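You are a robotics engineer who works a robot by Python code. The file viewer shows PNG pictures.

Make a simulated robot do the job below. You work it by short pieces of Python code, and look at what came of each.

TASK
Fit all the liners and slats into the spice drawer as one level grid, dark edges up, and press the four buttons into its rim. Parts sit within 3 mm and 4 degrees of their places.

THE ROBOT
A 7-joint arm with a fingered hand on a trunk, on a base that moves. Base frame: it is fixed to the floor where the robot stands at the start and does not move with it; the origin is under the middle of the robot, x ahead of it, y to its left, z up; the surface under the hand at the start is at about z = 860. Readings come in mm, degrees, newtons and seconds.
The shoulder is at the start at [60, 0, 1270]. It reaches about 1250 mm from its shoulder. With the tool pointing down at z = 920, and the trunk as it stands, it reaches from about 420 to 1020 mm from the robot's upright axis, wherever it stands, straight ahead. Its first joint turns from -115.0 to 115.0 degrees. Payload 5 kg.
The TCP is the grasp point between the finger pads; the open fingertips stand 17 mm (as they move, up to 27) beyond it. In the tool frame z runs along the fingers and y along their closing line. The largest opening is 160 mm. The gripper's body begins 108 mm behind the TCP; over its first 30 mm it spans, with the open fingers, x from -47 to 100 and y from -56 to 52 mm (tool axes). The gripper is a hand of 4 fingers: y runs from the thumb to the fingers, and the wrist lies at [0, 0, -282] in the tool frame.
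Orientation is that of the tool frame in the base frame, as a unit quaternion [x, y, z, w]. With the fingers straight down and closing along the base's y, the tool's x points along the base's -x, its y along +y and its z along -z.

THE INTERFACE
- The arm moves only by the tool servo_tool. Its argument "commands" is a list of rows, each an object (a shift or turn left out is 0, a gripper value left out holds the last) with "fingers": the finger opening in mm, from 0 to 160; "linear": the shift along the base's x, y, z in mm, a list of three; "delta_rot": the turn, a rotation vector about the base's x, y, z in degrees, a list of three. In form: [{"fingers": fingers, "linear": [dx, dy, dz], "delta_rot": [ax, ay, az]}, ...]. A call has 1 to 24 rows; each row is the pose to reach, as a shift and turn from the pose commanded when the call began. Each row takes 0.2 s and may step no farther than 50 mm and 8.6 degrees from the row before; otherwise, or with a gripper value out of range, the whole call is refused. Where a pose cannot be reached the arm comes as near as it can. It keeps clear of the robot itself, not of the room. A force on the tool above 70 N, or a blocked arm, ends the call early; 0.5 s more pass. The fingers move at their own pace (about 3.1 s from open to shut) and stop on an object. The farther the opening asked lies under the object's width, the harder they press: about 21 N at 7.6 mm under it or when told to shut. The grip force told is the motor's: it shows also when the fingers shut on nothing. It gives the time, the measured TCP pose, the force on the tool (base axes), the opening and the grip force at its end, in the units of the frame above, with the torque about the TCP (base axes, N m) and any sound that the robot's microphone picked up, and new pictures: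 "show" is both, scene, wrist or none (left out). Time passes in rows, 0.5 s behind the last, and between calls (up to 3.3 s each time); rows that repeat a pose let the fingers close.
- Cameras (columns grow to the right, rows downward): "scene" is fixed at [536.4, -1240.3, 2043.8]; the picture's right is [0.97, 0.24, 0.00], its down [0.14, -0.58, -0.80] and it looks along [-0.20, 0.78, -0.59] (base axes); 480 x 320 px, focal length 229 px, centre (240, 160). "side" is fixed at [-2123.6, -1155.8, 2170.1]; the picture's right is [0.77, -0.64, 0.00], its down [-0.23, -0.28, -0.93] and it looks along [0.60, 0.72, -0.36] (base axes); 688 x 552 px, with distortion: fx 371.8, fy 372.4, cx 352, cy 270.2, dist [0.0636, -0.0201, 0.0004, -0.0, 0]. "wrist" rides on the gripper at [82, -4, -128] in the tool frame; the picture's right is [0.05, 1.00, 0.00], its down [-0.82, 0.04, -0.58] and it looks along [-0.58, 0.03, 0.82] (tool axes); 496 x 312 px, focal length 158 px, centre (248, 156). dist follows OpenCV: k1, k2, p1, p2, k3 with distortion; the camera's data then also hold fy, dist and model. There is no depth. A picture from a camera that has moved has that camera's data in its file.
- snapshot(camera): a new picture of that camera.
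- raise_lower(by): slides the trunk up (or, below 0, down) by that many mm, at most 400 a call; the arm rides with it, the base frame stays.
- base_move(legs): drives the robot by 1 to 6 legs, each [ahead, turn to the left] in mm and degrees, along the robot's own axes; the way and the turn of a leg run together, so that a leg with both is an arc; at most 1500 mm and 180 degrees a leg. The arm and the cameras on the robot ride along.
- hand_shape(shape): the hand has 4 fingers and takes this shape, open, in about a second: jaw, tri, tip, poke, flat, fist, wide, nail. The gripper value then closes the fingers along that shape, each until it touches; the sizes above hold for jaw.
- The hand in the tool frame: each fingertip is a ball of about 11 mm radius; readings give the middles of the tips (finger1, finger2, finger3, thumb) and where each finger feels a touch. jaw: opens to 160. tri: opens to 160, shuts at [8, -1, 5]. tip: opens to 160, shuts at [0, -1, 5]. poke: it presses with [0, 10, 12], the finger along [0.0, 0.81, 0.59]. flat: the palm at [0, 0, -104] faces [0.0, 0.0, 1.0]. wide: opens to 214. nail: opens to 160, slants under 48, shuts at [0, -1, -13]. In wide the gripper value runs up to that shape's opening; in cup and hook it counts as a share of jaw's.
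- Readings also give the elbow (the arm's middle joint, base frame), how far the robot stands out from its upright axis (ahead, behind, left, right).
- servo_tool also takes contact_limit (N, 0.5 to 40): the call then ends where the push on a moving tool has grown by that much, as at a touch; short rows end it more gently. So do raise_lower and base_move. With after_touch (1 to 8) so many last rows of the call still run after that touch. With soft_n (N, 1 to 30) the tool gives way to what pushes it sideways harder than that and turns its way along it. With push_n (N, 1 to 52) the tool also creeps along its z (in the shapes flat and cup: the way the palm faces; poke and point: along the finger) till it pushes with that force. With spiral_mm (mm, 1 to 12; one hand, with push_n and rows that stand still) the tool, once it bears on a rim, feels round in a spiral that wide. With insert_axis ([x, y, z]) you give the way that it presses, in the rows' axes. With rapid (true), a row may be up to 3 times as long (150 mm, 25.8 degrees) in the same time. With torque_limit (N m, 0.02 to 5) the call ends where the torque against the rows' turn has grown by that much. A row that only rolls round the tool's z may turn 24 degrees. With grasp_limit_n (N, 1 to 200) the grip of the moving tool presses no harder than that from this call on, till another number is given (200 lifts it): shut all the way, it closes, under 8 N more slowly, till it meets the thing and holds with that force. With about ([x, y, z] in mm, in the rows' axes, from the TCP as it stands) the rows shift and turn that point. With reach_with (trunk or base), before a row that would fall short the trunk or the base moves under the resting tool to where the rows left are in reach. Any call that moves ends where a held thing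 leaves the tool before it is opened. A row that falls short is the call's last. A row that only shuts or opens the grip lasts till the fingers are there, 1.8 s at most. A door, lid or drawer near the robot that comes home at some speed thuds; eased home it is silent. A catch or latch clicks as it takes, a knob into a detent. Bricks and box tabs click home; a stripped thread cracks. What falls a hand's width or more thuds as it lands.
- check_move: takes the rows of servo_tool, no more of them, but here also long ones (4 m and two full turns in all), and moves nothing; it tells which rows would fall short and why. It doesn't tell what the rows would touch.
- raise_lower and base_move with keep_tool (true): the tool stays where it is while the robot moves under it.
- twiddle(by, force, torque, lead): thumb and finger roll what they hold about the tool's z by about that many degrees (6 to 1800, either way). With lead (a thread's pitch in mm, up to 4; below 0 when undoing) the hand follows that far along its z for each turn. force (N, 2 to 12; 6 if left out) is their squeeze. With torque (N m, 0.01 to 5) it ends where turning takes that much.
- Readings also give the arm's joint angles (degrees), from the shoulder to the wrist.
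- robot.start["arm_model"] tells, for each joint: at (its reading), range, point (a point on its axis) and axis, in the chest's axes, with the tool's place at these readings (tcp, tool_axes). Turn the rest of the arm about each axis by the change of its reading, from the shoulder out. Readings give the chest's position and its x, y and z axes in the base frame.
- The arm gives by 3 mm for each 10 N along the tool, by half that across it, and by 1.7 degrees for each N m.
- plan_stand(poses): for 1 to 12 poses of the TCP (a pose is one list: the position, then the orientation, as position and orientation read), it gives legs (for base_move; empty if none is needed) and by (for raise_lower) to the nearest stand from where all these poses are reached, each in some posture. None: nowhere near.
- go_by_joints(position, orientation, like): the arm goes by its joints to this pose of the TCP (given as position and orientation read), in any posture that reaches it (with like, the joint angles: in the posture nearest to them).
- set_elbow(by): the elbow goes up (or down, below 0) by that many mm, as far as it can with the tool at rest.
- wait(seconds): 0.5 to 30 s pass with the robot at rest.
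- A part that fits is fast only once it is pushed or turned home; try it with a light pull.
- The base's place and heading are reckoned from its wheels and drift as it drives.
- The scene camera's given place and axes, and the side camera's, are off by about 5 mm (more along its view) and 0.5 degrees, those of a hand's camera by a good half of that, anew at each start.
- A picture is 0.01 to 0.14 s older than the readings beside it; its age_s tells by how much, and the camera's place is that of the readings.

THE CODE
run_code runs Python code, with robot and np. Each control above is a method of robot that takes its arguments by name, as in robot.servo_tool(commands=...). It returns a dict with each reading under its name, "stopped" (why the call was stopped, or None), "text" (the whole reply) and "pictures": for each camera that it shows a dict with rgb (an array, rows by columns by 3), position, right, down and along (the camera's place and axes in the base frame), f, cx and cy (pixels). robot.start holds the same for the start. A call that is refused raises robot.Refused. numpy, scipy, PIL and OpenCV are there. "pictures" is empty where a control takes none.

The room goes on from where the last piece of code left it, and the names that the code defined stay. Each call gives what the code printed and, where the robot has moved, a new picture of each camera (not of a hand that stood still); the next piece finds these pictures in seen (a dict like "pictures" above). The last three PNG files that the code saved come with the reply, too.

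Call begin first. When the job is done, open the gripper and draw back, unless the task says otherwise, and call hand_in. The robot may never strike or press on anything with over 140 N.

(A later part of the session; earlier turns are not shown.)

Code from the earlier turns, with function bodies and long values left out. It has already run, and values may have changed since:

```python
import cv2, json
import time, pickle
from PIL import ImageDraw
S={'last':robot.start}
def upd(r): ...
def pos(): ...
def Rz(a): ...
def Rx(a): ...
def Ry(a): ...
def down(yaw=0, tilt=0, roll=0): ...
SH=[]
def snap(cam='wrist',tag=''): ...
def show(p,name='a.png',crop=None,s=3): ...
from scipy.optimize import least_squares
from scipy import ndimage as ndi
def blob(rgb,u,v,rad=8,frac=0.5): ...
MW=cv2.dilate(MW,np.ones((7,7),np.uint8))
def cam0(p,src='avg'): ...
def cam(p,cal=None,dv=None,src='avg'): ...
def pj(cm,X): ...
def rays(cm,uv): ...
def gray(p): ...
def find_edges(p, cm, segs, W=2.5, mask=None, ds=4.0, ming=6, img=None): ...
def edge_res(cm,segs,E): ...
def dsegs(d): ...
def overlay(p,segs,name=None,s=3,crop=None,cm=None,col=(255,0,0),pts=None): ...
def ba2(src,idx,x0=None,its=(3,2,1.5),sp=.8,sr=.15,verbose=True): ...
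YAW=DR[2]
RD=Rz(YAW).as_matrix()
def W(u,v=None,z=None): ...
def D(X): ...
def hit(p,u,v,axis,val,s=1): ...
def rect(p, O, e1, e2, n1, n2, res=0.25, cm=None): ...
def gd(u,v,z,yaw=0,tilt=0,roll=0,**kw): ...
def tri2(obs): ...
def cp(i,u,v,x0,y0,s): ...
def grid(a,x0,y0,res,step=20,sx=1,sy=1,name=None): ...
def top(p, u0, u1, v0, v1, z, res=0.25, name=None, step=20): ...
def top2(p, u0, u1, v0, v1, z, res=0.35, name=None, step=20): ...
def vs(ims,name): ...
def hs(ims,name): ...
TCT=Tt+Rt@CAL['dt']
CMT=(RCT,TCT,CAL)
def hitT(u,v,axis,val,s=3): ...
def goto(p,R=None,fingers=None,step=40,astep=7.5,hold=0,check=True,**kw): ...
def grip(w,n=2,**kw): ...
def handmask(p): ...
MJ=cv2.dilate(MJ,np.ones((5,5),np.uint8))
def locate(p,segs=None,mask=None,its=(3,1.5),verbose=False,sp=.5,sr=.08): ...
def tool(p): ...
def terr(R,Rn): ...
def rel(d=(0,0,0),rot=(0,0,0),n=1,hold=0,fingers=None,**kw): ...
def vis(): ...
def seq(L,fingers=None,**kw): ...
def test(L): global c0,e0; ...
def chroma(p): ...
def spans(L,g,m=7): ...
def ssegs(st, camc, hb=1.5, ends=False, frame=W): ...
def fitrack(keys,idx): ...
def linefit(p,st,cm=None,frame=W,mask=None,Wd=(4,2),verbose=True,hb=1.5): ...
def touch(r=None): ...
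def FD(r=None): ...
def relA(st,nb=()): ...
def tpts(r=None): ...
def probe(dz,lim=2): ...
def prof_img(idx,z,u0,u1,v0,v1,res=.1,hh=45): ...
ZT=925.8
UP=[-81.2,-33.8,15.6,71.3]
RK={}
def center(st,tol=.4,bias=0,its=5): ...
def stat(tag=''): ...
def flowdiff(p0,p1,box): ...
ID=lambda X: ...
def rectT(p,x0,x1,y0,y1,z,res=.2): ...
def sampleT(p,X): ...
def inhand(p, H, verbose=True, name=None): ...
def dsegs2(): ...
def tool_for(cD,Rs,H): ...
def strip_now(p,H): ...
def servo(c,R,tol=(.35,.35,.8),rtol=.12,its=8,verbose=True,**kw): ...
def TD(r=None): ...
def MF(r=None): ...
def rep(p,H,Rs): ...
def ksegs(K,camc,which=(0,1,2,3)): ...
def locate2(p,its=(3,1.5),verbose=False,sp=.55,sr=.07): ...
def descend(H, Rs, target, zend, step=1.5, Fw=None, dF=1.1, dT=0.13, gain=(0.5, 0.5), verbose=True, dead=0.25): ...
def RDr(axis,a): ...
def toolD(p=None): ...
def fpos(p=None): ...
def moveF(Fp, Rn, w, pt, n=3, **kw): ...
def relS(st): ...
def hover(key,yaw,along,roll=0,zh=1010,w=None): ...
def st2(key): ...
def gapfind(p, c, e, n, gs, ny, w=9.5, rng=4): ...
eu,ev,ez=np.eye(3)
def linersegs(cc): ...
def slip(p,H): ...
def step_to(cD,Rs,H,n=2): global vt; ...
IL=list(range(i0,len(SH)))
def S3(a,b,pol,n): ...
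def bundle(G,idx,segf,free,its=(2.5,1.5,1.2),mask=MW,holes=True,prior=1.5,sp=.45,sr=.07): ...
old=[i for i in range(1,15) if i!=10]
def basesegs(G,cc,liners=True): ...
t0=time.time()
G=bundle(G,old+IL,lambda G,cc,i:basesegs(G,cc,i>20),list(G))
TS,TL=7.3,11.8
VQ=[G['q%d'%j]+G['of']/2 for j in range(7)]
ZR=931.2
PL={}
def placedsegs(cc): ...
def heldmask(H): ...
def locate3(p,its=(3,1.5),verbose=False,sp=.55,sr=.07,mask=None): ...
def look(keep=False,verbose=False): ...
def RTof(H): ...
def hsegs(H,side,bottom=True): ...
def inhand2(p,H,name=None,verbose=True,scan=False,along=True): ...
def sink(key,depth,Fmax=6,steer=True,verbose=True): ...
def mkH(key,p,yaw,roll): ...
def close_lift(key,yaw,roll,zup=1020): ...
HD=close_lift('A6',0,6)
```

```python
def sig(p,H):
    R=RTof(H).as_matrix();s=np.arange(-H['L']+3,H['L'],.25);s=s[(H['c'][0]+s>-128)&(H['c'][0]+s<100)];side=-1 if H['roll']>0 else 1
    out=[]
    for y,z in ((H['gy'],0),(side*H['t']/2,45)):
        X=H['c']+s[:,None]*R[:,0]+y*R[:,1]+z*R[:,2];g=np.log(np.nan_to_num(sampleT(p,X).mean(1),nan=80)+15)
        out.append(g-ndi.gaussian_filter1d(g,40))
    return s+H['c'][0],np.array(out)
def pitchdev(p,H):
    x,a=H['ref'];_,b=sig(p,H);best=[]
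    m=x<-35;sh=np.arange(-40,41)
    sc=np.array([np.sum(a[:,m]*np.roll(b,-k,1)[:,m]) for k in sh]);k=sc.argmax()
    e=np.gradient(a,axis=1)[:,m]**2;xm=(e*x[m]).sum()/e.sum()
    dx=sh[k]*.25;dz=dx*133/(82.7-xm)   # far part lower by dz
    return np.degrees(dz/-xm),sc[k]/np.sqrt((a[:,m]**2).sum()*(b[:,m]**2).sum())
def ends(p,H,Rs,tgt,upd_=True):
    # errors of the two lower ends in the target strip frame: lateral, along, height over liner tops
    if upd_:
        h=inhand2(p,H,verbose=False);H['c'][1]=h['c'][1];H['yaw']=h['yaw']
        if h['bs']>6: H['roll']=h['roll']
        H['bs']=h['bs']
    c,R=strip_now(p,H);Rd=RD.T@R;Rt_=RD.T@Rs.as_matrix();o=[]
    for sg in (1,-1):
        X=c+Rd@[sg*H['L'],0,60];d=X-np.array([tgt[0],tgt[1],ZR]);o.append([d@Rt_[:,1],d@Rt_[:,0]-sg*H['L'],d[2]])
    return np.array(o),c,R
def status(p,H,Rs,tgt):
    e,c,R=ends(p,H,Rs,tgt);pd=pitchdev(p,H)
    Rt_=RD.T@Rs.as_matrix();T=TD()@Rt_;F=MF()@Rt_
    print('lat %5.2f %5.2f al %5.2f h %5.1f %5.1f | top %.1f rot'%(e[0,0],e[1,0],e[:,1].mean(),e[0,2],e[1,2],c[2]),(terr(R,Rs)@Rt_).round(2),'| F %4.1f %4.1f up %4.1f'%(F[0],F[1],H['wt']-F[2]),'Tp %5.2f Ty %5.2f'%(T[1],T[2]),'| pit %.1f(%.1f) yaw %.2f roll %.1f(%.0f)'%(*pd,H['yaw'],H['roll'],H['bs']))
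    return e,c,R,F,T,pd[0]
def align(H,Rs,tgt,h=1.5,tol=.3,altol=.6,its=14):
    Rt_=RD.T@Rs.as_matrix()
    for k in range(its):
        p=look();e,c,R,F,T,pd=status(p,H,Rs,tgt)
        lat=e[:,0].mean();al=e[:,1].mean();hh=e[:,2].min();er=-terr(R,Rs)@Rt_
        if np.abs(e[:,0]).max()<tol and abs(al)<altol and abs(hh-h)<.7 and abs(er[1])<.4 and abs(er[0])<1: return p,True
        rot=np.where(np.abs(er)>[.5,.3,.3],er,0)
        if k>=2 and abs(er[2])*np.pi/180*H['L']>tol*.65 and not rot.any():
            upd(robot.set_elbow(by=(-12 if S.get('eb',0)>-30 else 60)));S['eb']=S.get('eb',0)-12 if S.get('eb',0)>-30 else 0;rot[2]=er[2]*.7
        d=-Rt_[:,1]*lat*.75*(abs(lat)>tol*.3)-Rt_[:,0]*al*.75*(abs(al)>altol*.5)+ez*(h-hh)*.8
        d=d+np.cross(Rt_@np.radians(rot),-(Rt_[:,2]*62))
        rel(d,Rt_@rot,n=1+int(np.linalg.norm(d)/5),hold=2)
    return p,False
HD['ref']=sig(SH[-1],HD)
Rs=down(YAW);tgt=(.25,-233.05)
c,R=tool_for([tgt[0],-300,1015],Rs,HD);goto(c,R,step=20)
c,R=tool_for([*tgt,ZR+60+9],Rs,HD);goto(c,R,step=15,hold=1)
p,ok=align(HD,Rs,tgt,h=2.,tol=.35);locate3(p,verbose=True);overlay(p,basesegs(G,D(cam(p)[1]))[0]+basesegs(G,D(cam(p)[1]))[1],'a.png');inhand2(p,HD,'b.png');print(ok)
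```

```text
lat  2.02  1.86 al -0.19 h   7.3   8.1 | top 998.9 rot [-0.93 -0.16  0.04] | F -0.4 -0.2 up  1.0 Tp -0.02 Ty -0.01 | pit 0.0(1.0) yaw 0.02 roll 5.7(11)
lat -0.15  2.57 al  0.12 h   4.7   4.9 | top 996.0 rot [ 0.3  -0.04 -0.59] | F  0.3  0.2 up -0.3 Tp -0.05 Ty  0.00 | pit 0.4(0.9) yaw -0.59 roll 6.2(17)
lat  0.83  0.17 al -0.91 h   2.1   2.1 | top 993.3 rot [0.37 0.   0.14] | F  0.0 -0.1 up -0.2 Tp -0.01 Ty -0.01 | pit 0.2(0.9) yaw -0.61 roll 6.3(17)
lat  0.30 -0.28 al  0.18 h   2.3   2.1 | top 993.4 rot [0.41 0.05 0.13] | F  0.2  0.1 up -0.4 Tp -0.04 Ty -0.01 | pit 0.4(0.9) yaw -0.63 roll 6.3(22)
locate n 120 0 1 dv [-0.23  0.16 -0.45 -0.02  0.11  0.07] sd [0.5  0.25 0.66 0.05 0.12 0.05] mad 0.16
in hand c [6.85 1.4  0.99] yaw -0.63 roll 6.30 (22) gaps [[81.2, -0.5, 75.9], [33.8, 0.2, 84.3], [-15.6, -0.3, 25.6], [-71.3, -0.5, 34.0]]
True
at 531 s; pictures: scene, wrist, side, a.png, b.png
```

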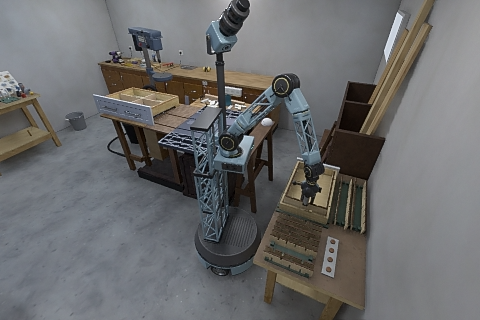

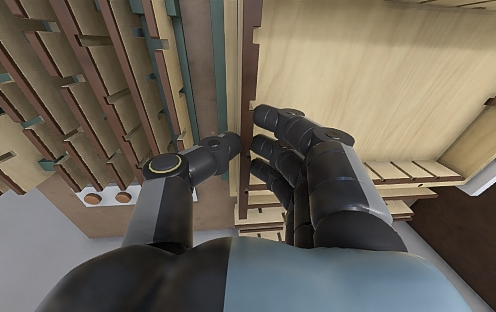

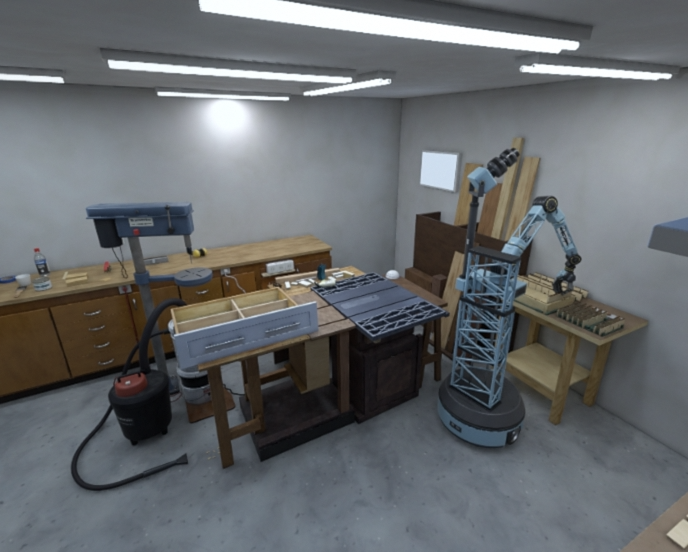

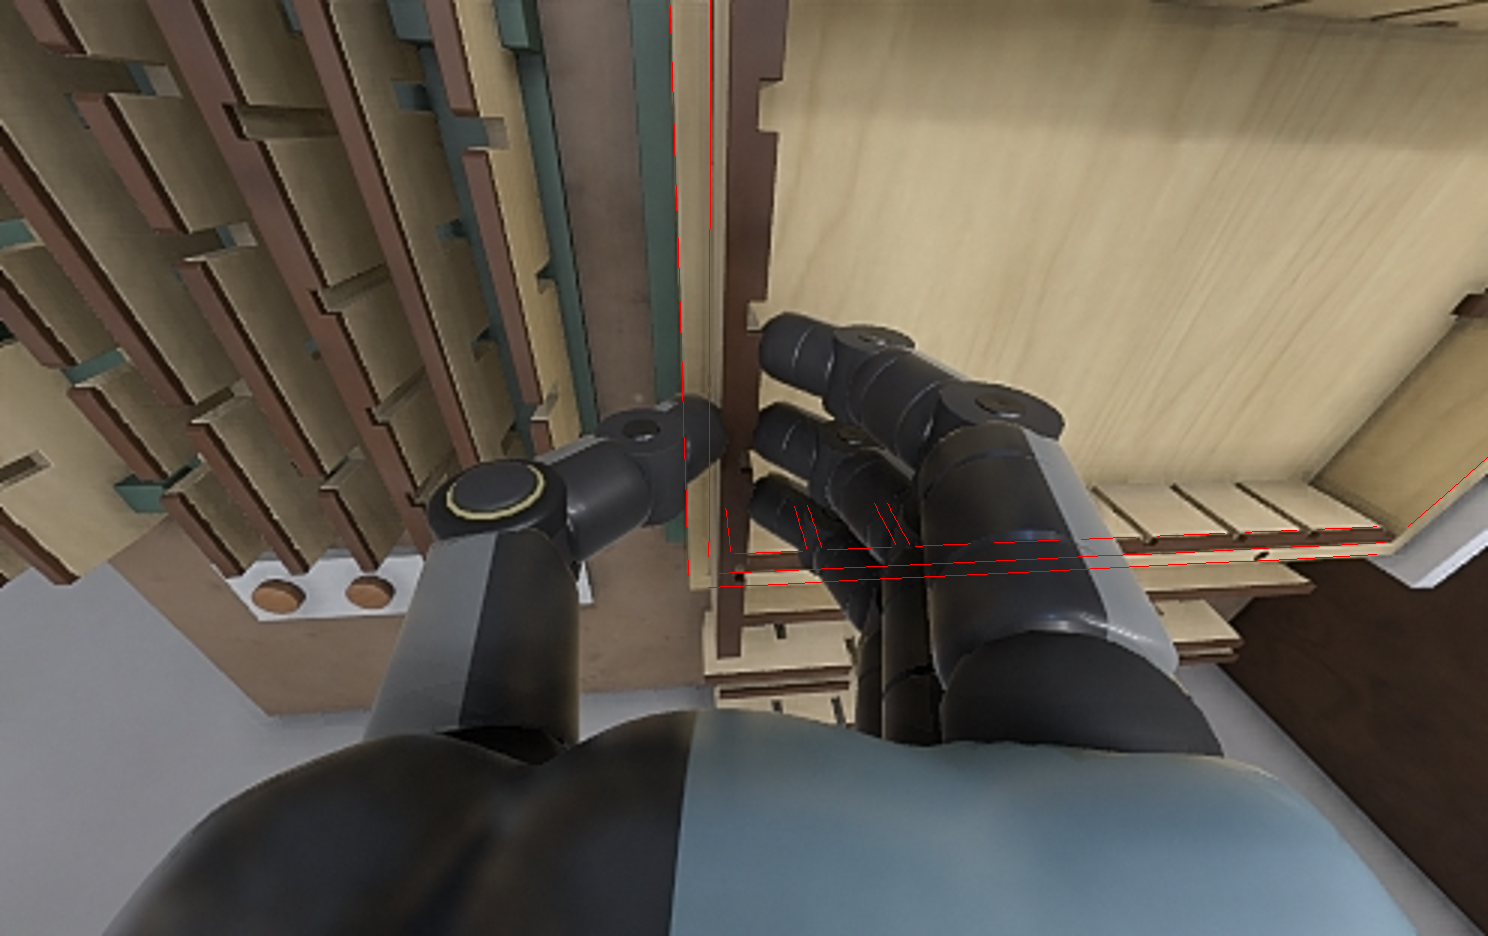

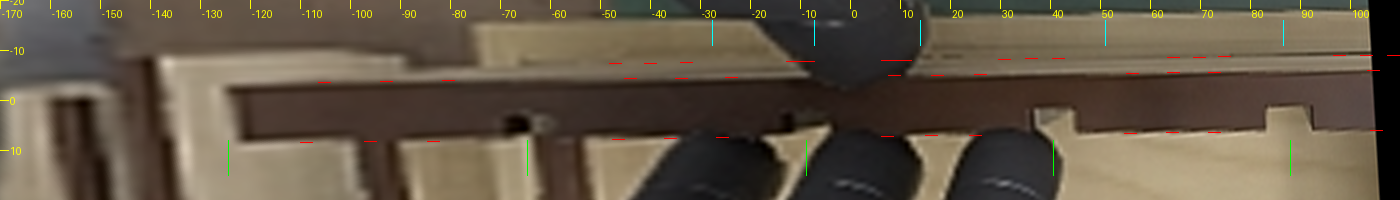

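```python
def lower(H,Rs,tgt,hend,step=1.2,bias=(0,0),pmax=.9,fmax=1.3):
    Rt_=RD.T@Rs.as_matrix();p=look();e,c,R,F,T,pd0=status(p,H,Rs,tgt)
    while e[:,2].mean()>hend+.5:
        lat=e[:,0].mean()-bias[0];al=e[:,1].mean()-bias[1];inn=e[:,2].mean()<-4
        dl=-lat*.5*(abs(lat)>.2);da=-al*.5*(abs(al)>.35)
        if inn and abs(F[0])>1: da=np.clip(F[0]*.2,-.8,.8)
        if inn and abs(F[1])>.8: dl=np.clip(F[1]*.3,-.8,.8)
        dz=min(step,e[:,2].mean()-hend+.3)
        r=rel(Rt_[:,1]*dl+Rt_[:,0]*da-ez*dz,n=max(1,int(dz/1.2)),hold=3)
        p=look();e,c,R,F,T,pd=status(p,H,Rs,tgt)
        if r['stopped'] or abs(pd-pd0)>pmax or H['wt']-F[2]>fmax: print('CATCH',r['stopped']);return p,False
    return p,True
p,ok=lower(HD,Rs,tgt,-6)
```

```text
lat  0.30 -0.29 al  0.18 h   2.3   2.1 | top 993.4 rot [0.41 0.05 0.13] | F  0.2  0.1 up -0.4 Tp -0.04 Ty -0.01 | pit 0.4(0.9) yaw -0.63 roll 6.3(23)
lat  0.42 -0.04 al  0.40 h   0.4   0.6 | top 991.7 rot [ 0.28 -0.05  0.1 ] | F -0.0 -0.0 up -0.1 Tp -0.01 Ty  0.02 | pit 0.6(0.9) yaw -0.63 roll 6.2(24)
lat  0.79  0.17 al  0.74 h  -0.5  -0.4 | top 990.8 rot [ 0.22 -0.01  0.13] | F  0.3 -0.0 up -0.3 Tp -0.04 Ty  0.02 | pit 0.4(0.9) yaw -0.63 roll 6.1(26)
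lat  0.34  0.03 al -0.02 h  -2.4  -2.3 | top 988.9 rot [-0.43 -0.01  0.07] | F -0.3 -0.0 up -0.2 Tp -0.00 Ty -0.01 | pit 0.6(0.9) yaw -0.66 roll 5.5(23)
lat  0.56  0.14 al -0.30 h  -2.8  -2.7 | top 988.4 rot [-0.41 -0.01  0.09] | F -0.3  0.1 up -0.2 Tp -0.02 Ty -0.02 | pit 0.6(0.9) yaw -0.64 roll 5.5(22)
lat  0.66  0.12 al -0.13 h  -3.3  -3.2 | top 988.0 rot [-0.41 -0.02  0.12] | F  0.4  0.1 up -0.1 Tp -0.03 Ty  0.01 | pit 0.6(0.9) yaw -0.63 roll 5.5(23)
lat  0.88  0.13 al -0.07 h  -4.7  -4.7 | top 986.5 rot [-0.39 -0.    0.16] | F -0.0  0.1 up -0.0 Tp -0.01 Ty -0.05 | pit 0.6(0.9) yaw -0.62 roll 5.5(23)
lat  0.16  0.04 al -0.29 h  -6.4  -6.3 | top 984.9 rot [-0.62 -0.02  0.03] | F  0.2  0.1 up -0.2 Tp -0.05 Ty -0.07 | pit 0.8(0.9) yaw -0.72 roll 5.3(11)
at 537 s; pictures: scene, wrist, side
```

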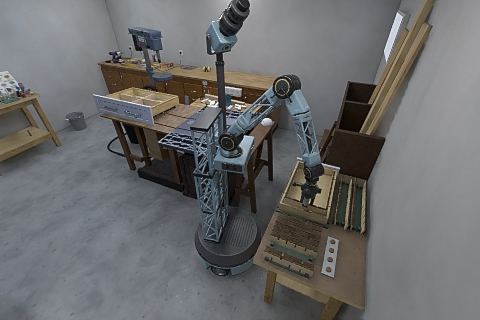

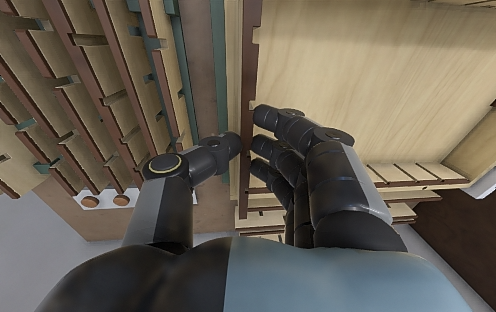

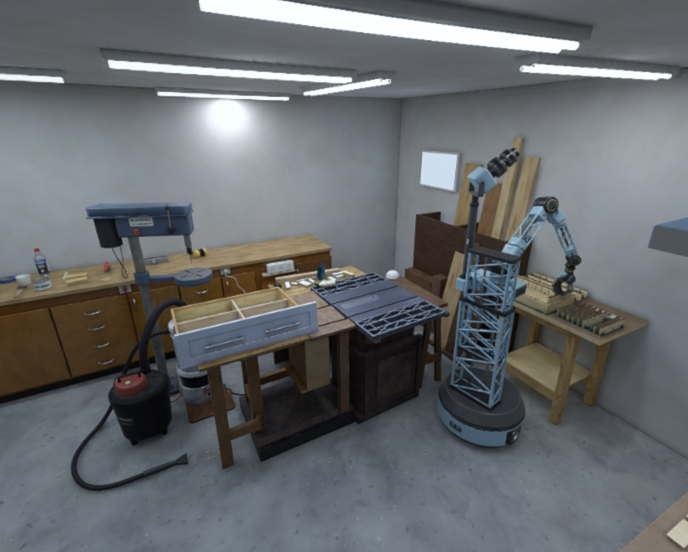

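```python
def ends(p,H,Rs,tgt,upd_=True):
    if upd_:
        h=inhand2(p,H,verbose=False);H['c'][1]=h['c'][1];H['yaw']=h['yaw']
        if h['bs']>6 and not H.get('fixroll'): H['roll']=h['roll']
        H['bs']=h['bs']
    c,R=strip_now(p,H);Rd=RD.T@R;Rt_=RD.T@Rs.as_matrix();o=[]
    for sg in (1,-1):
        X=c+Rd@[sg*H['L'],0,60];zz=np.clip(60-(ZR-X[2]),0,60);Xl=c+Rd@[sg*H['L'],0,zz]
        d=Xl-np.array([tgt[0],tgt[1],ZR]);o.append([d@Rt_[:,1],d@Rt_[:,0]-sg*H['L'],X[2]-ZR])
    return np.array(o),c,R
def tipz(p=None):
    c,R=toolD(p);w=S['last']['grip_width']
    return min((c+R@[0,-w/2-15,19])[2],(c+R@[0,w/2+11,17.5])[2],(c+R@[30,w/2+11,17.5])[2],(c+R@[-30,w/2+11,17.5])[2])
HD['roll']=6.2;HD['fixroll']=True
hend=-6.3-(tipz()-933.8);print(hend)
p,ok=lower(HD,Rs,tgt,hend,step=3.5,pmax=1.5,fmax=2.5);print(tipz(p))
```

```text
-37.31058691954699
lat -0.73 -0.83 al -0.30 h  -6.3  -6.3 | top 984.9 rot [ 0.28 -0.02  0.02] | F  0.2  0.1 up -0.2 Tp -0.05 Ty -0.07 | pit 0.6(0.9) yaw -0.72 roll 6.2(10)
lat -0.17 -0.78 al -0.14 h  -9.8  -9.7 | top 981.4 rot [ 0.3  -0.01  0.13] | F  0.1  0.5 up -0.1 Tp  0.04 Ty  0.00 | pit 0.6(0.9) yaw -0.64 roll 6.2(15)
lat -0.52 -0.70 al -0.58 h -12.8 -12.8 | top 978.4 rot [0.28 0.01 0.04] | F  0.3 -0.2 up -0.1 Tp -0.02 Ty -0.02 | pit 0.6(0.9) yaw -0.68 roll 6.2(17)
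lat  0.27  0.23 al -0.33 h -16.9 -16.7 | top 974.4 rot [ 0.34 -0.04  0.01] | F -0.2 -0.2 up -0.3 Tp  0.03 Ty -0.03 | pit 0.6(0.9) yaw -0.72 roll 6.2(13)
lat  0.23  0.22 al -0.37 h -20.1 -20.1 | top 971.1 rot [0.33 0.   0.  ] | F  0.0 -0.2 up -0.1 Tp -0.00 Ty -0.03 | pit 0.6(0.9) yaw -0.73 roll 6.2(19)
lat  0.20  0.13 al  0.44 h -23.5 -23.6 | top 967.7 rot [0.34 0.03 0.02] | F -0.4  0.1 up -0.2 Tp -0.00 Ty -0.01 | pit 0.6(0.9) yaw -0.72 roll 6.2(24)
lat  0.24  0.24 al  0.22 h -27.3 -27.3 | top 963.9 rot [0.32 0.01 0.  ] | F  0.2  0.2 up -0.2 Tp  0.01 Ty  0.02 | pit 0.6(0.9) yaw -0.74 roll 6.2(26)
lat  0.12  0.20 al  0.24 h -30.9 -30.6 | top 960.5 rot [ 0.35 -0.06 -0.02] | F  0.3 -0.1 up -0.2 Tp  0.01 Ty -0.08 | pit 0.0(0.8) yaw -0.72 roll 6.2(19)
lat -0.07 -0.08 al  0.18 h -34.4 -34.4 | top 956.8 rot [ 0.33 -0.01  0.  ] | F  0.1  0.1 up -0.6 Tp  0.01 Ty -0.07 | pit -0.2(0.8) yaw -0.69 roll 6.2(5)
lat -0.02 -0.07 al  0.46 h -37.6 -37.3 | top 953.7 rot [ 0.32 -0.06  0.01] | F -0.3 -0.1 up  0.0 Tp  0.03 Ty -0.05 | pit 0.0(0.8) yaw -0.70 roll 6.2(0)
933.6526912490476
at 547 s; pictures: scene, wrist, side
```

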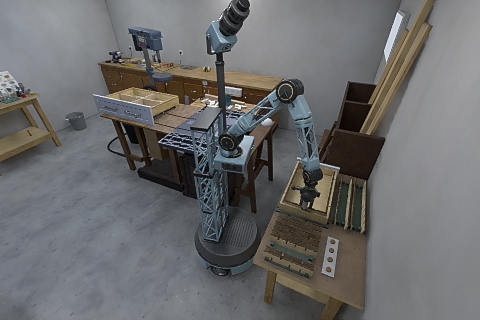

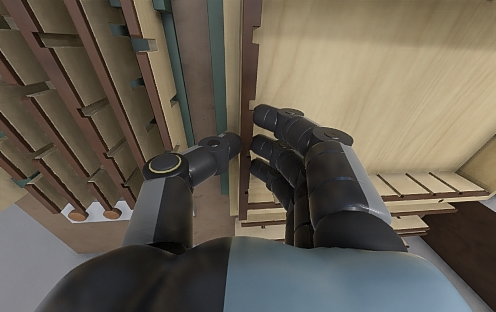

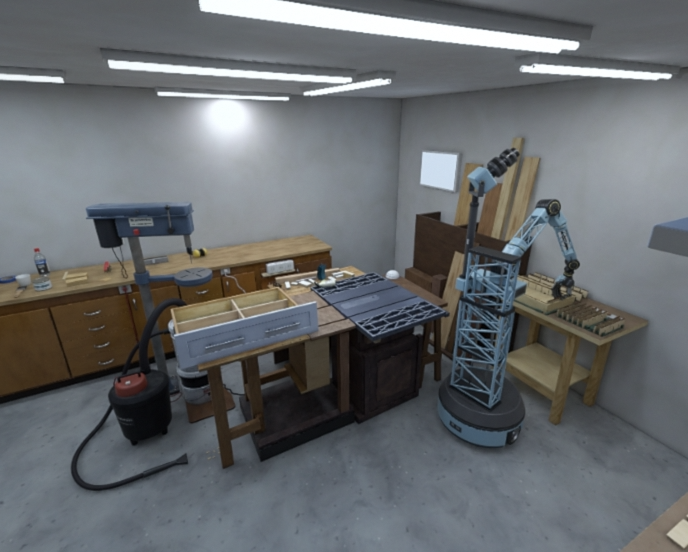

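```python
r=grip(16,3);print(touch(),r['stopped']);S['H']=None
rel((0,0,40),n=3);gd(-40,-200,1000,0,15,hold=2);p=look(True,True);show(p,'a.png');top(p,-160,160,-260,-210,ZR,.22,'b.png',10)
```

```text
['mean force: [-0.18, 0.06, -0.38]'] None
locate n 296 31 2 dv [-0.2   0.66 -0.32  0.01  0.03  0.03] sd [0.29 0.17 0.22 0.03 0.06 0.02] mad 0.16
at 551 s; pictures: scene, wrist, side, a.png, b.png
```

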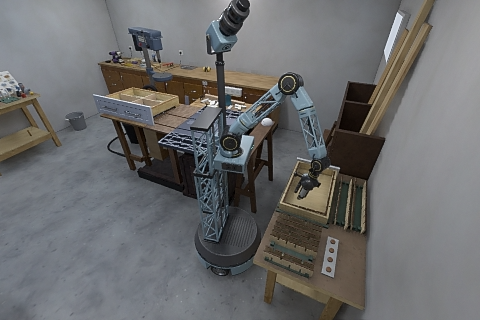

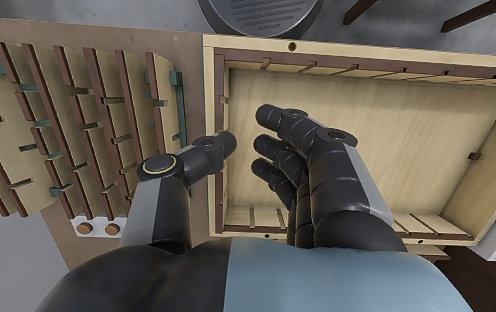

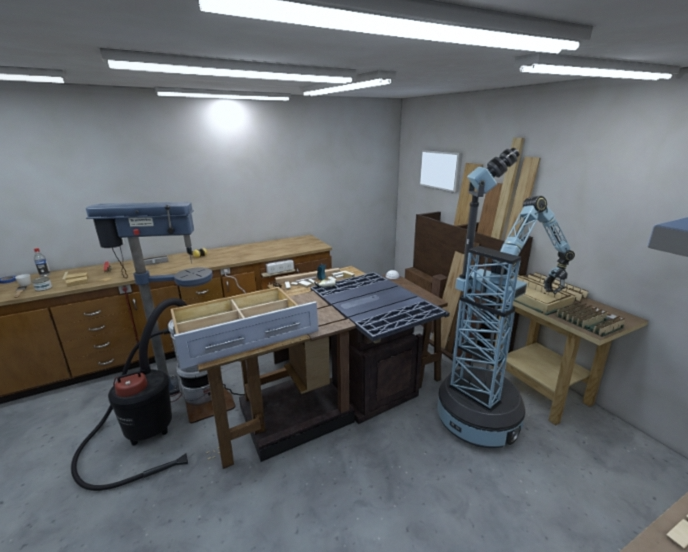

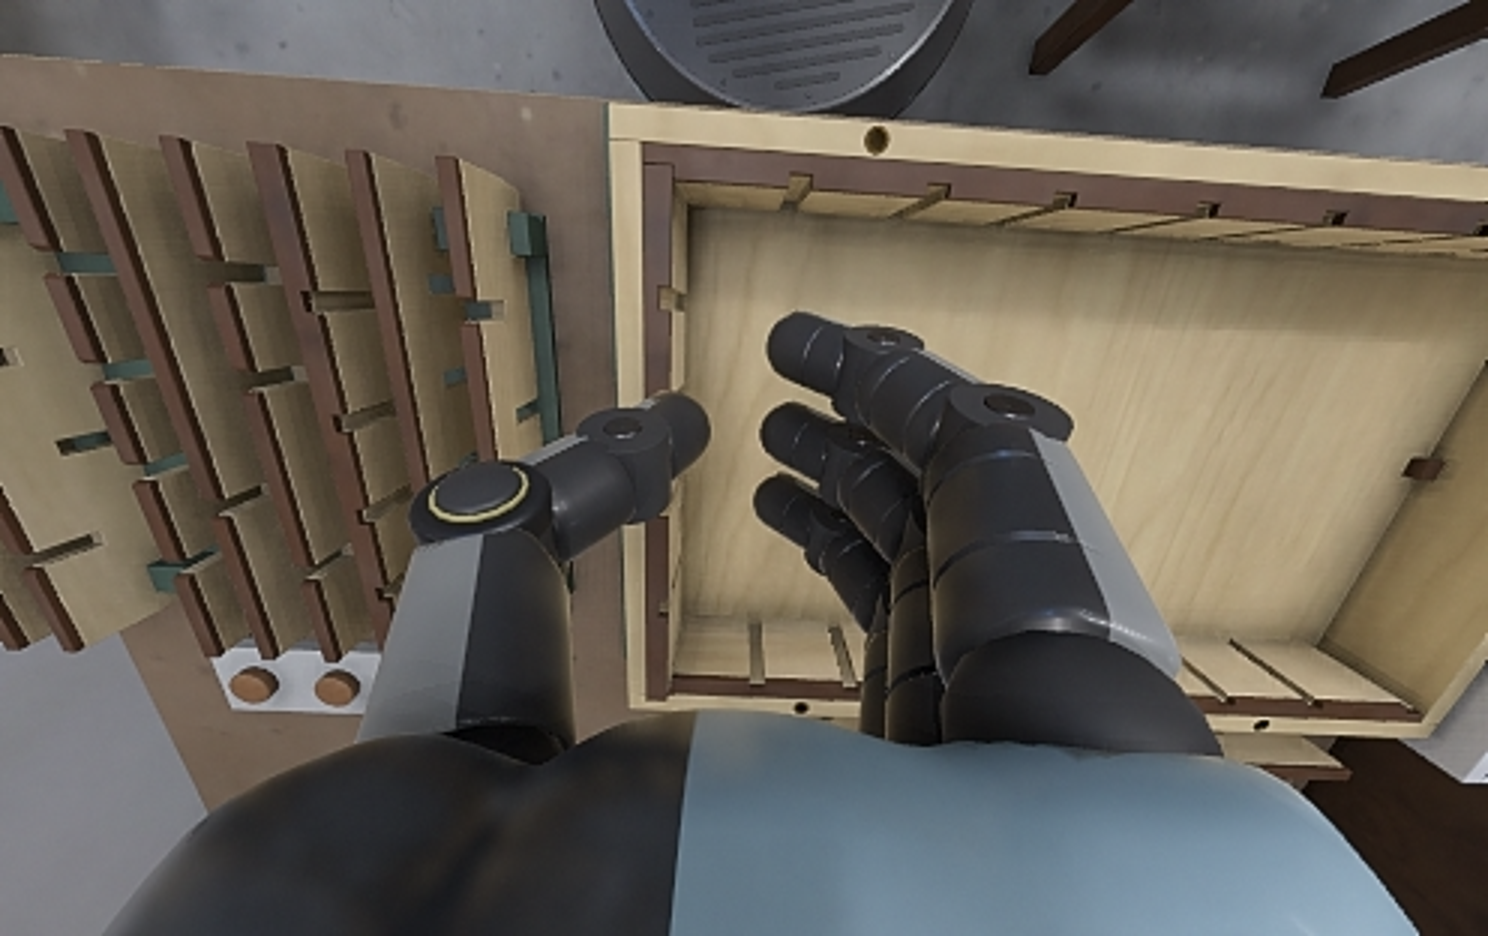

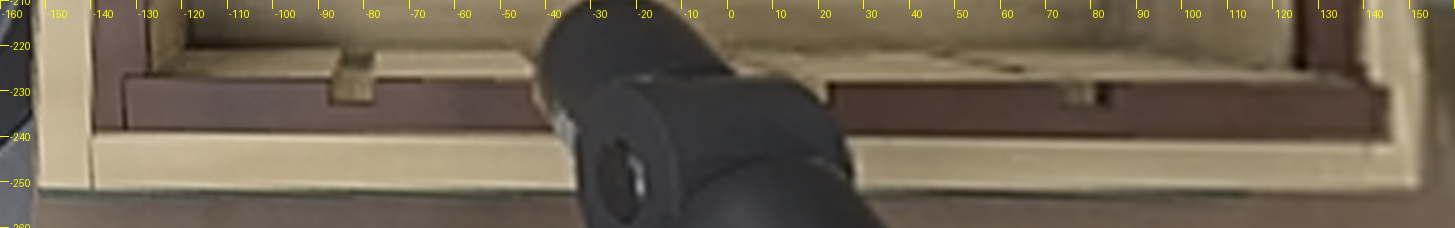

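```python
gd(0,-150,1030,-45,0);gd(30,-170,985,-90,-5,hold=2);grip(90);p=snap();locate3(p,mask=MW,verbose=True);show(p,'a.png')
a=rect(p,[-145,-227.5,950],[1,0,0],[0,0,-1],290,85,.2);grid(a,-145,950,.2,10,1,-1,'b.png')
```

```text
locate n 138 102 2 dv [-0.    0.07  0.15  0.03  0.09  0.07] sd [0.32 0.19 0.1  0.05 0.06 0.02] mad 0.10
at 556 s; pictures: scene, wrist, side, a.png, b.png
```

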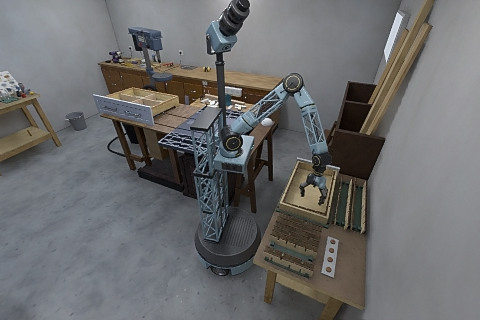

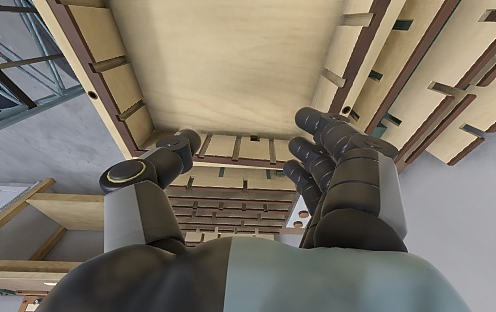

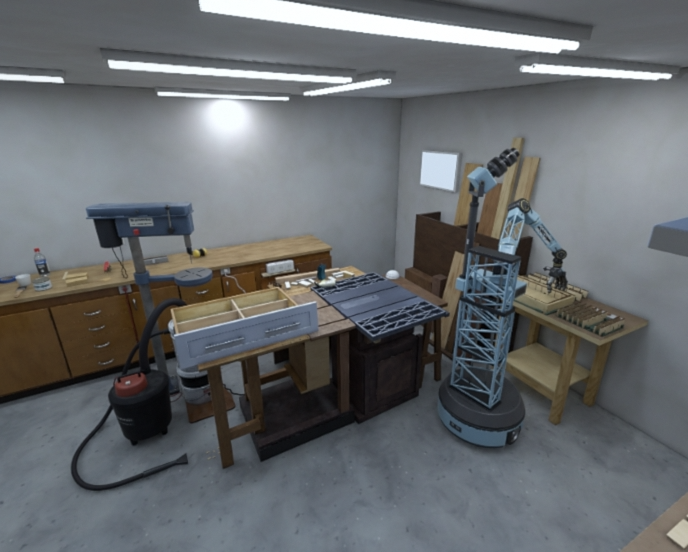

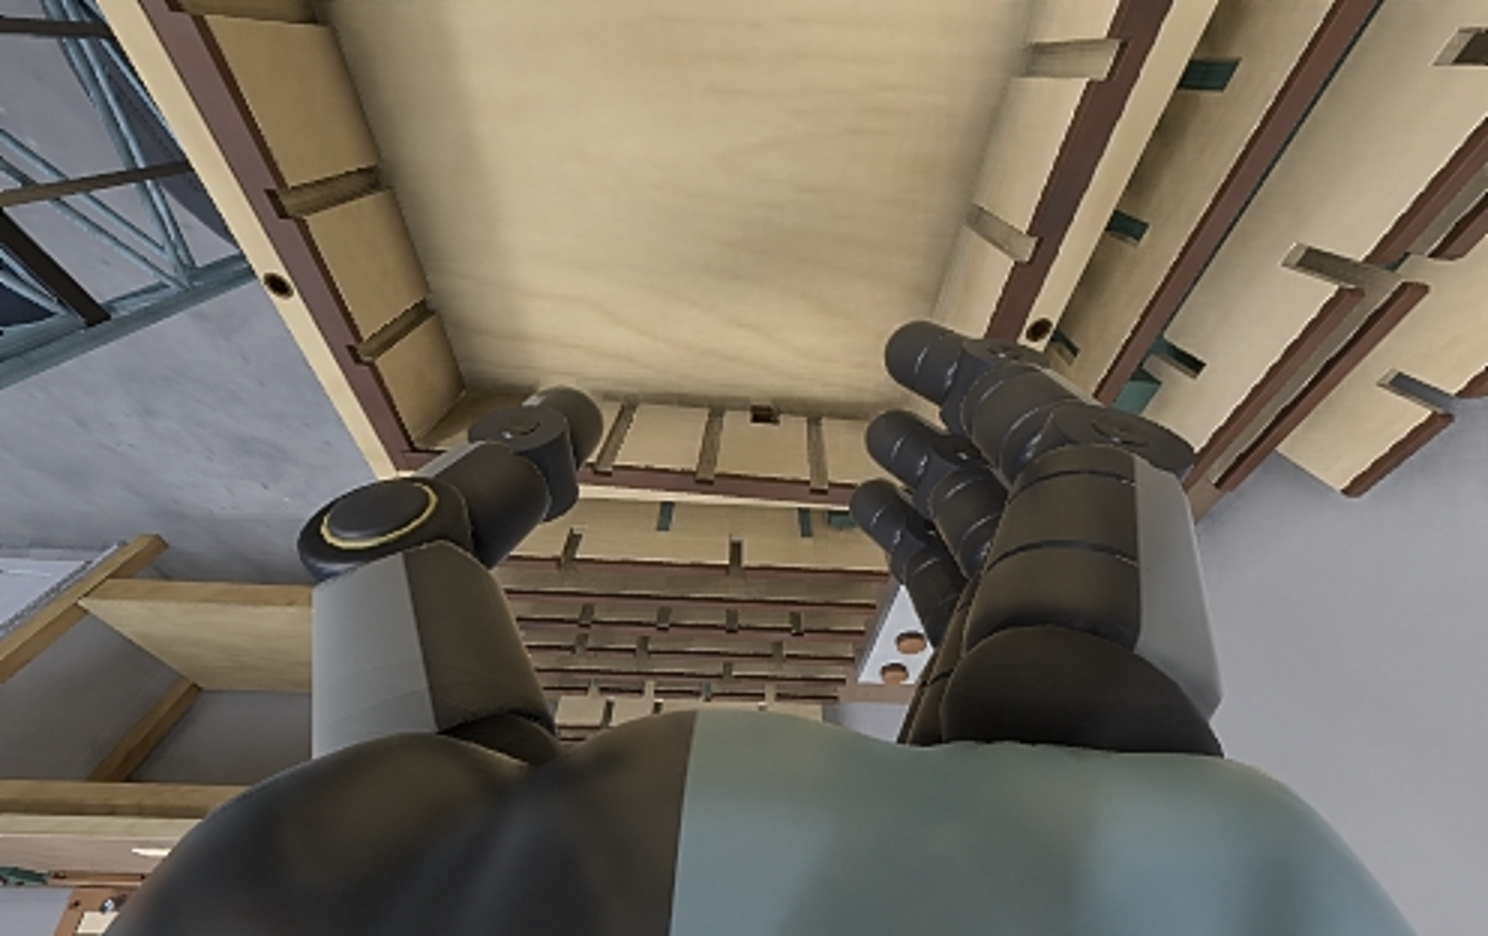

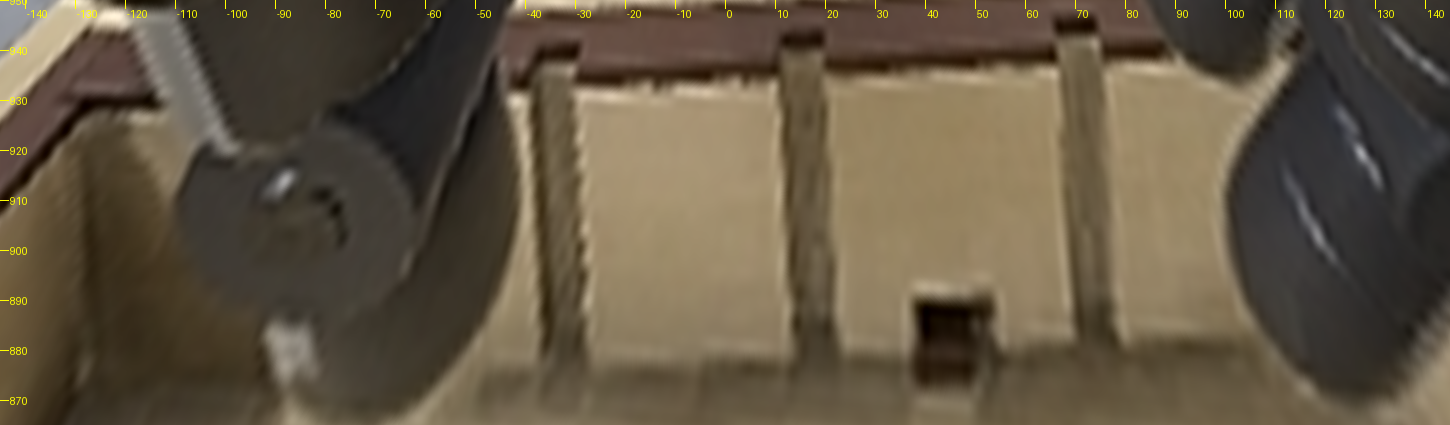

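```python
grip(14);gd(30,-170,1010,0,0)
Rp=RDr(eu,8)*down(YAW);NT=np.array([0,-22,18.8])
def nail_to(P,Rn,tol=.7,pt=None):
    pt=NT if pt is None else pt
    goto(W(P)-Rn.apply(pt),Rn,step=20,hold=1)
    for k in range(3):
        p=look();c,R=toolD(p);e=np.array(P)-(c+R@pt)
        if np.abs(e).max()<tol: break
        rel(e*.8,hold=1)
def nailpos(pt=None):
    c,R=toolD();return (c+R@(NT if pt is None else pt)).round(1)
nail_to([90,-234,952],Rp)
r=rel((0,0,-14),n=14,contact_limit=2.5);print(nailpos(),r['stopped'],tpts())
for k in range(8):
    f=MF()[2] if k else 0
    r=rel((-.7,0,-1.0 if f<3.5 else 0),hold=2);print(nailpos(),MF().round(1),tpts(),touch()[2:])
    if nailpos()[2]<932.5: break
```

```text
[  89.9 -235.5  938.6] None [None, None, None, None]
[  89.5 -234.6  938.1] [ 0.1  0.1 -0. ] [None, None, None, None] []
[  88.7 -234.9  936.7] [ 0.3 -0.5  0.2] [None, None, None, None] []
[  88.3 -234.1  935.6] [0.1 0.1 0.5] [None, None, None, None] []
[  87.5 -234.4  934.8] [-0.  -0.1  0.1] [None, None, None, None] []
[  86.2 -233.9  933.5] [-0.5  0.3  0. ] [None, None, None, None] []
[  86.8 -233.8  932. ] [-0.2 -0.1  0. ] [None, None, None, None] []
at 572 s; pictures: scene, wrist, side
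```

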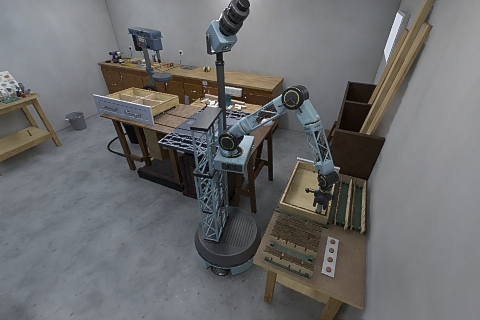

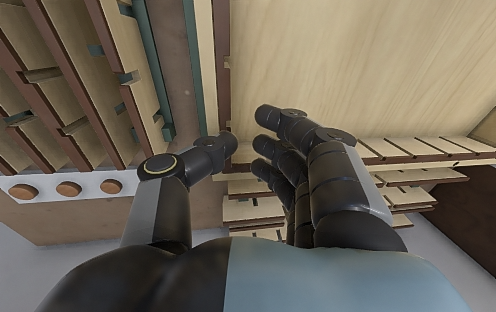

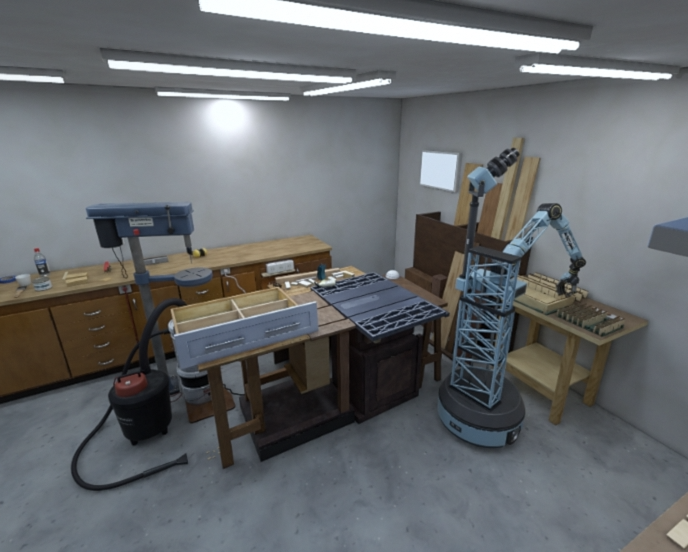

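```python
def press(Fz=5,maxd=8,pt=None):
    r=rel((0,0,-maxd),n=int(maxd/.8),contact_limit=2)
    out=[]
    for k in range(8):
        rel((0,0,-.6),hold=2);p=look();c,R=toolD(p)
        t=[(c+R@np.array(x)).round(1).tolist() for x in tpts() if x];out.append(t)
        if MF()[2]>Fz: break
    print('press',t,MF().round(1),touch()[2:]);return t
press();rel((0,0,15),n=2)
nail_to([-100,-234,944],Rp);press(maxd=15);rel((0,0,15),n=2)
nail_to([-60,-246,938],Rp);press(maxd=9);rel((0,0,40),n=2)
gd(-40,-200,1000,0,15,hold=2);p=look(True,True);top(p,-160,160,-260,-210,ZR,.22,'b.png',10)
```

```text
press [[84.9, -235.3, 931.1]] [ 0.  -0.3  5.1] []
press [[-104.5, -233.9, 931.5]] [-0.4 -0.   5.8] []
press [[-59.1, -246.9, 931.9]] [ 0.1 -1.1  5.9] []
locate n 297 32 2 dv [-0.06  0.41  0.16 -0.05 -0.01  0.05] sd [0.26 0.17 0.2  0.03 0.05 0.02] mad 0.15
at 596 s; pictures: scene, wrist, side, b.png
```

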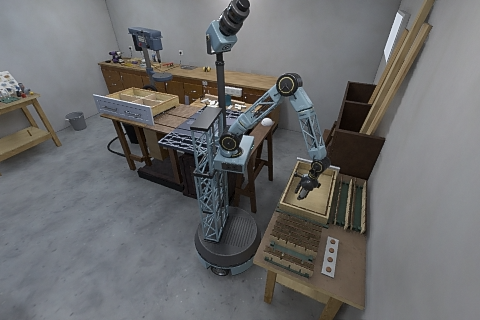

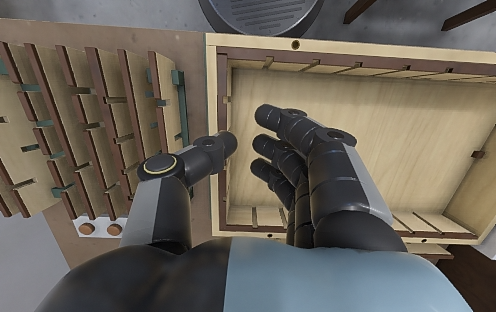

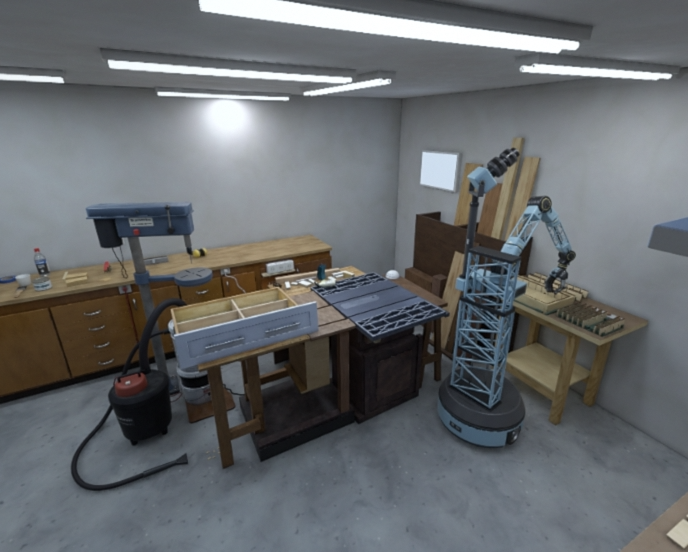

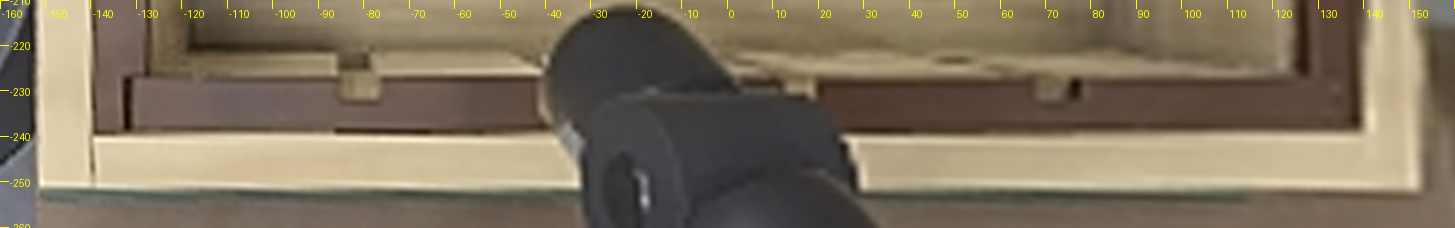

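```python
def pick(key,yaw,along,depth,roll=6,Fmax=4):
    st=RK[key];e=Rz(st['ang']).apply([1,0,0]);ty=(RD.T@down(YAW+yaw).as_matrix())[:,1]
    sg=np.sign(np.cross(e,ez)@(-ty))   # top of the hand leans to the thumb's side
    Rn=hover(key,yaw,along,roll=roll*sg)
    sink(key,depth,Fmax=Fmax,verbose=False);st2(key);grip(st['t']-.8,3);c=st2(key)
    return c
gd(0,-390,1040,-90,0);gd(0,-390,1030,-180,0);print(S['last']['joint angles'])
c=pick('A2',-180,2,2)
```

```text
[-10.0, 50.4, -61.1, 113.6, 56.6, 53.7, 20.1]
centred off -0.22 [   3.49 -391.04  947.23] line [ 0.68 -0.09  0.72]
ori err [0.18 0.07 0.02] along [-0.99 -0.   -0.  ]
centred off -0.79 [   2.9  -392.23  937.71] line [ 0.06 -0.09  0.59]
off -0.50 [   2.51 -391.84  923.64] 0.2 [-0.3 -0.2  0.4] 14.3 [None, None, None, [-31.4, 0.2]]
off 0.09 [   2.53 -391.79  923.45] -0.4 [-0.1 -0.2 -0.1] 12.2 [[5.7, 4.2], [5.8, 5.3], [5.8, 3.6], [-5.2, 4.7]]
at 618 s; pictures: scene, wrist, side
```

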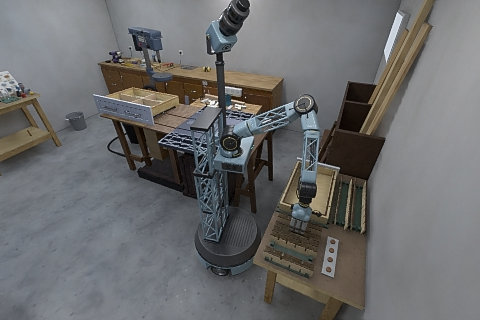

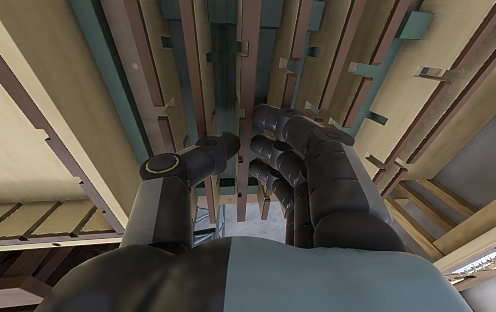

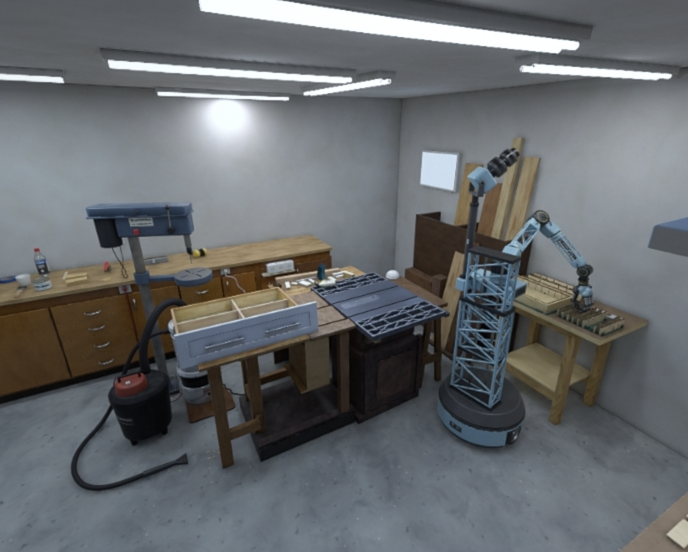

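```python
HD=close_lift('A2',-180,6);HD['ref']=sig(SH[-1],HD)
def carry(H,cD,yaw,step=25,astep=6):
    # move held strip (top centre cD, upright) turning to yaw in legs
    c0,_=strip_now(snap(),H);SH.pop();y0=S['yaw']-YAW;n=int(np.ceil(abs(yaw-y0)/90-.01)) or 1
    for i in range(n):
        a=(i+1)/n;c,R=tool_for(c0+(np.array(cD)-c0)*a,down(YAW+y0+(yaw-y0)*a),H);r=goto(c,R,step=step,astep=astep)
        if r['stopped']: raise RuntimeError(r['stopped'])
    S['yaw']=YAW+yaw;print('joints',r['joint angles'],'elbow',r['elbow'])
carry(HD,[0,-300,1045],-180);carry(HD,[0,0,1045],0);stat()
```

```text
off 0.48 [   2.52 -391.84  923.31] -0.8 [ 0.1 -0.6 -0.1] 10.4 [[5.9, 4.7], [6.0, 5.0], [6.1, 5.1], [-6.4, 4.2]]
[-0.3 -0.1 -1. ] 10.3 [[5.5, 4.2], [5.4, 5.9], [6.2, 4.2], [-6.4, 4.8]]
[-0.1 -0.1 -1.3] 10.3 [[5.1, 4.9], [6.0, 5.2], [5.7, 4.7], [-6.4, 4.3]]
 [   4.51 -393.78 1018.4 ] w 10.4 gf 21.2 T [0.03, 0.02, 0.0] ['mean force: [-0.23, 0.18, -1.18]', 'touch: [[29.7, 5.9, 4.5], [-0.8, 5.9, 4.8], [-29.9, 5.4, 5.0], [0.7, -5.9, 3.8]]'] 
in hand c [-2.02  0.36  2.48] yaw 0.18 roll 6.90 (73) gaps [[-71.3, 0.8, 65.1], [-15.6, 0.4, 73.8], [33.8, 0.5, 23.4], [81.2, 0.3, 25.0]]
joints [-27.1, 49.2, -66.7, 119.2, 54.5, 48.5, 30.6] elbow [542.4, 140.8, 1580.2]
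joints [-15.4, 28.3, -17.5, 119.8, 27.1, 34.6, -101.7] elbow [445.0, 58.9, 1685.9]
 [  -3.12    1.78 1047.6 ] w 10.4 gf 21.1 T [0.03, 0.01, -0.02] ['touch: [[29.4, 6.5, 4.7], [0.0, 6.1, 4.5], [-29.8, 6.1, 4.5], [-0.2, -6.1, 3.4]]']
at 633 s; pictures: scene, wrist, side, b.png, a.png
```

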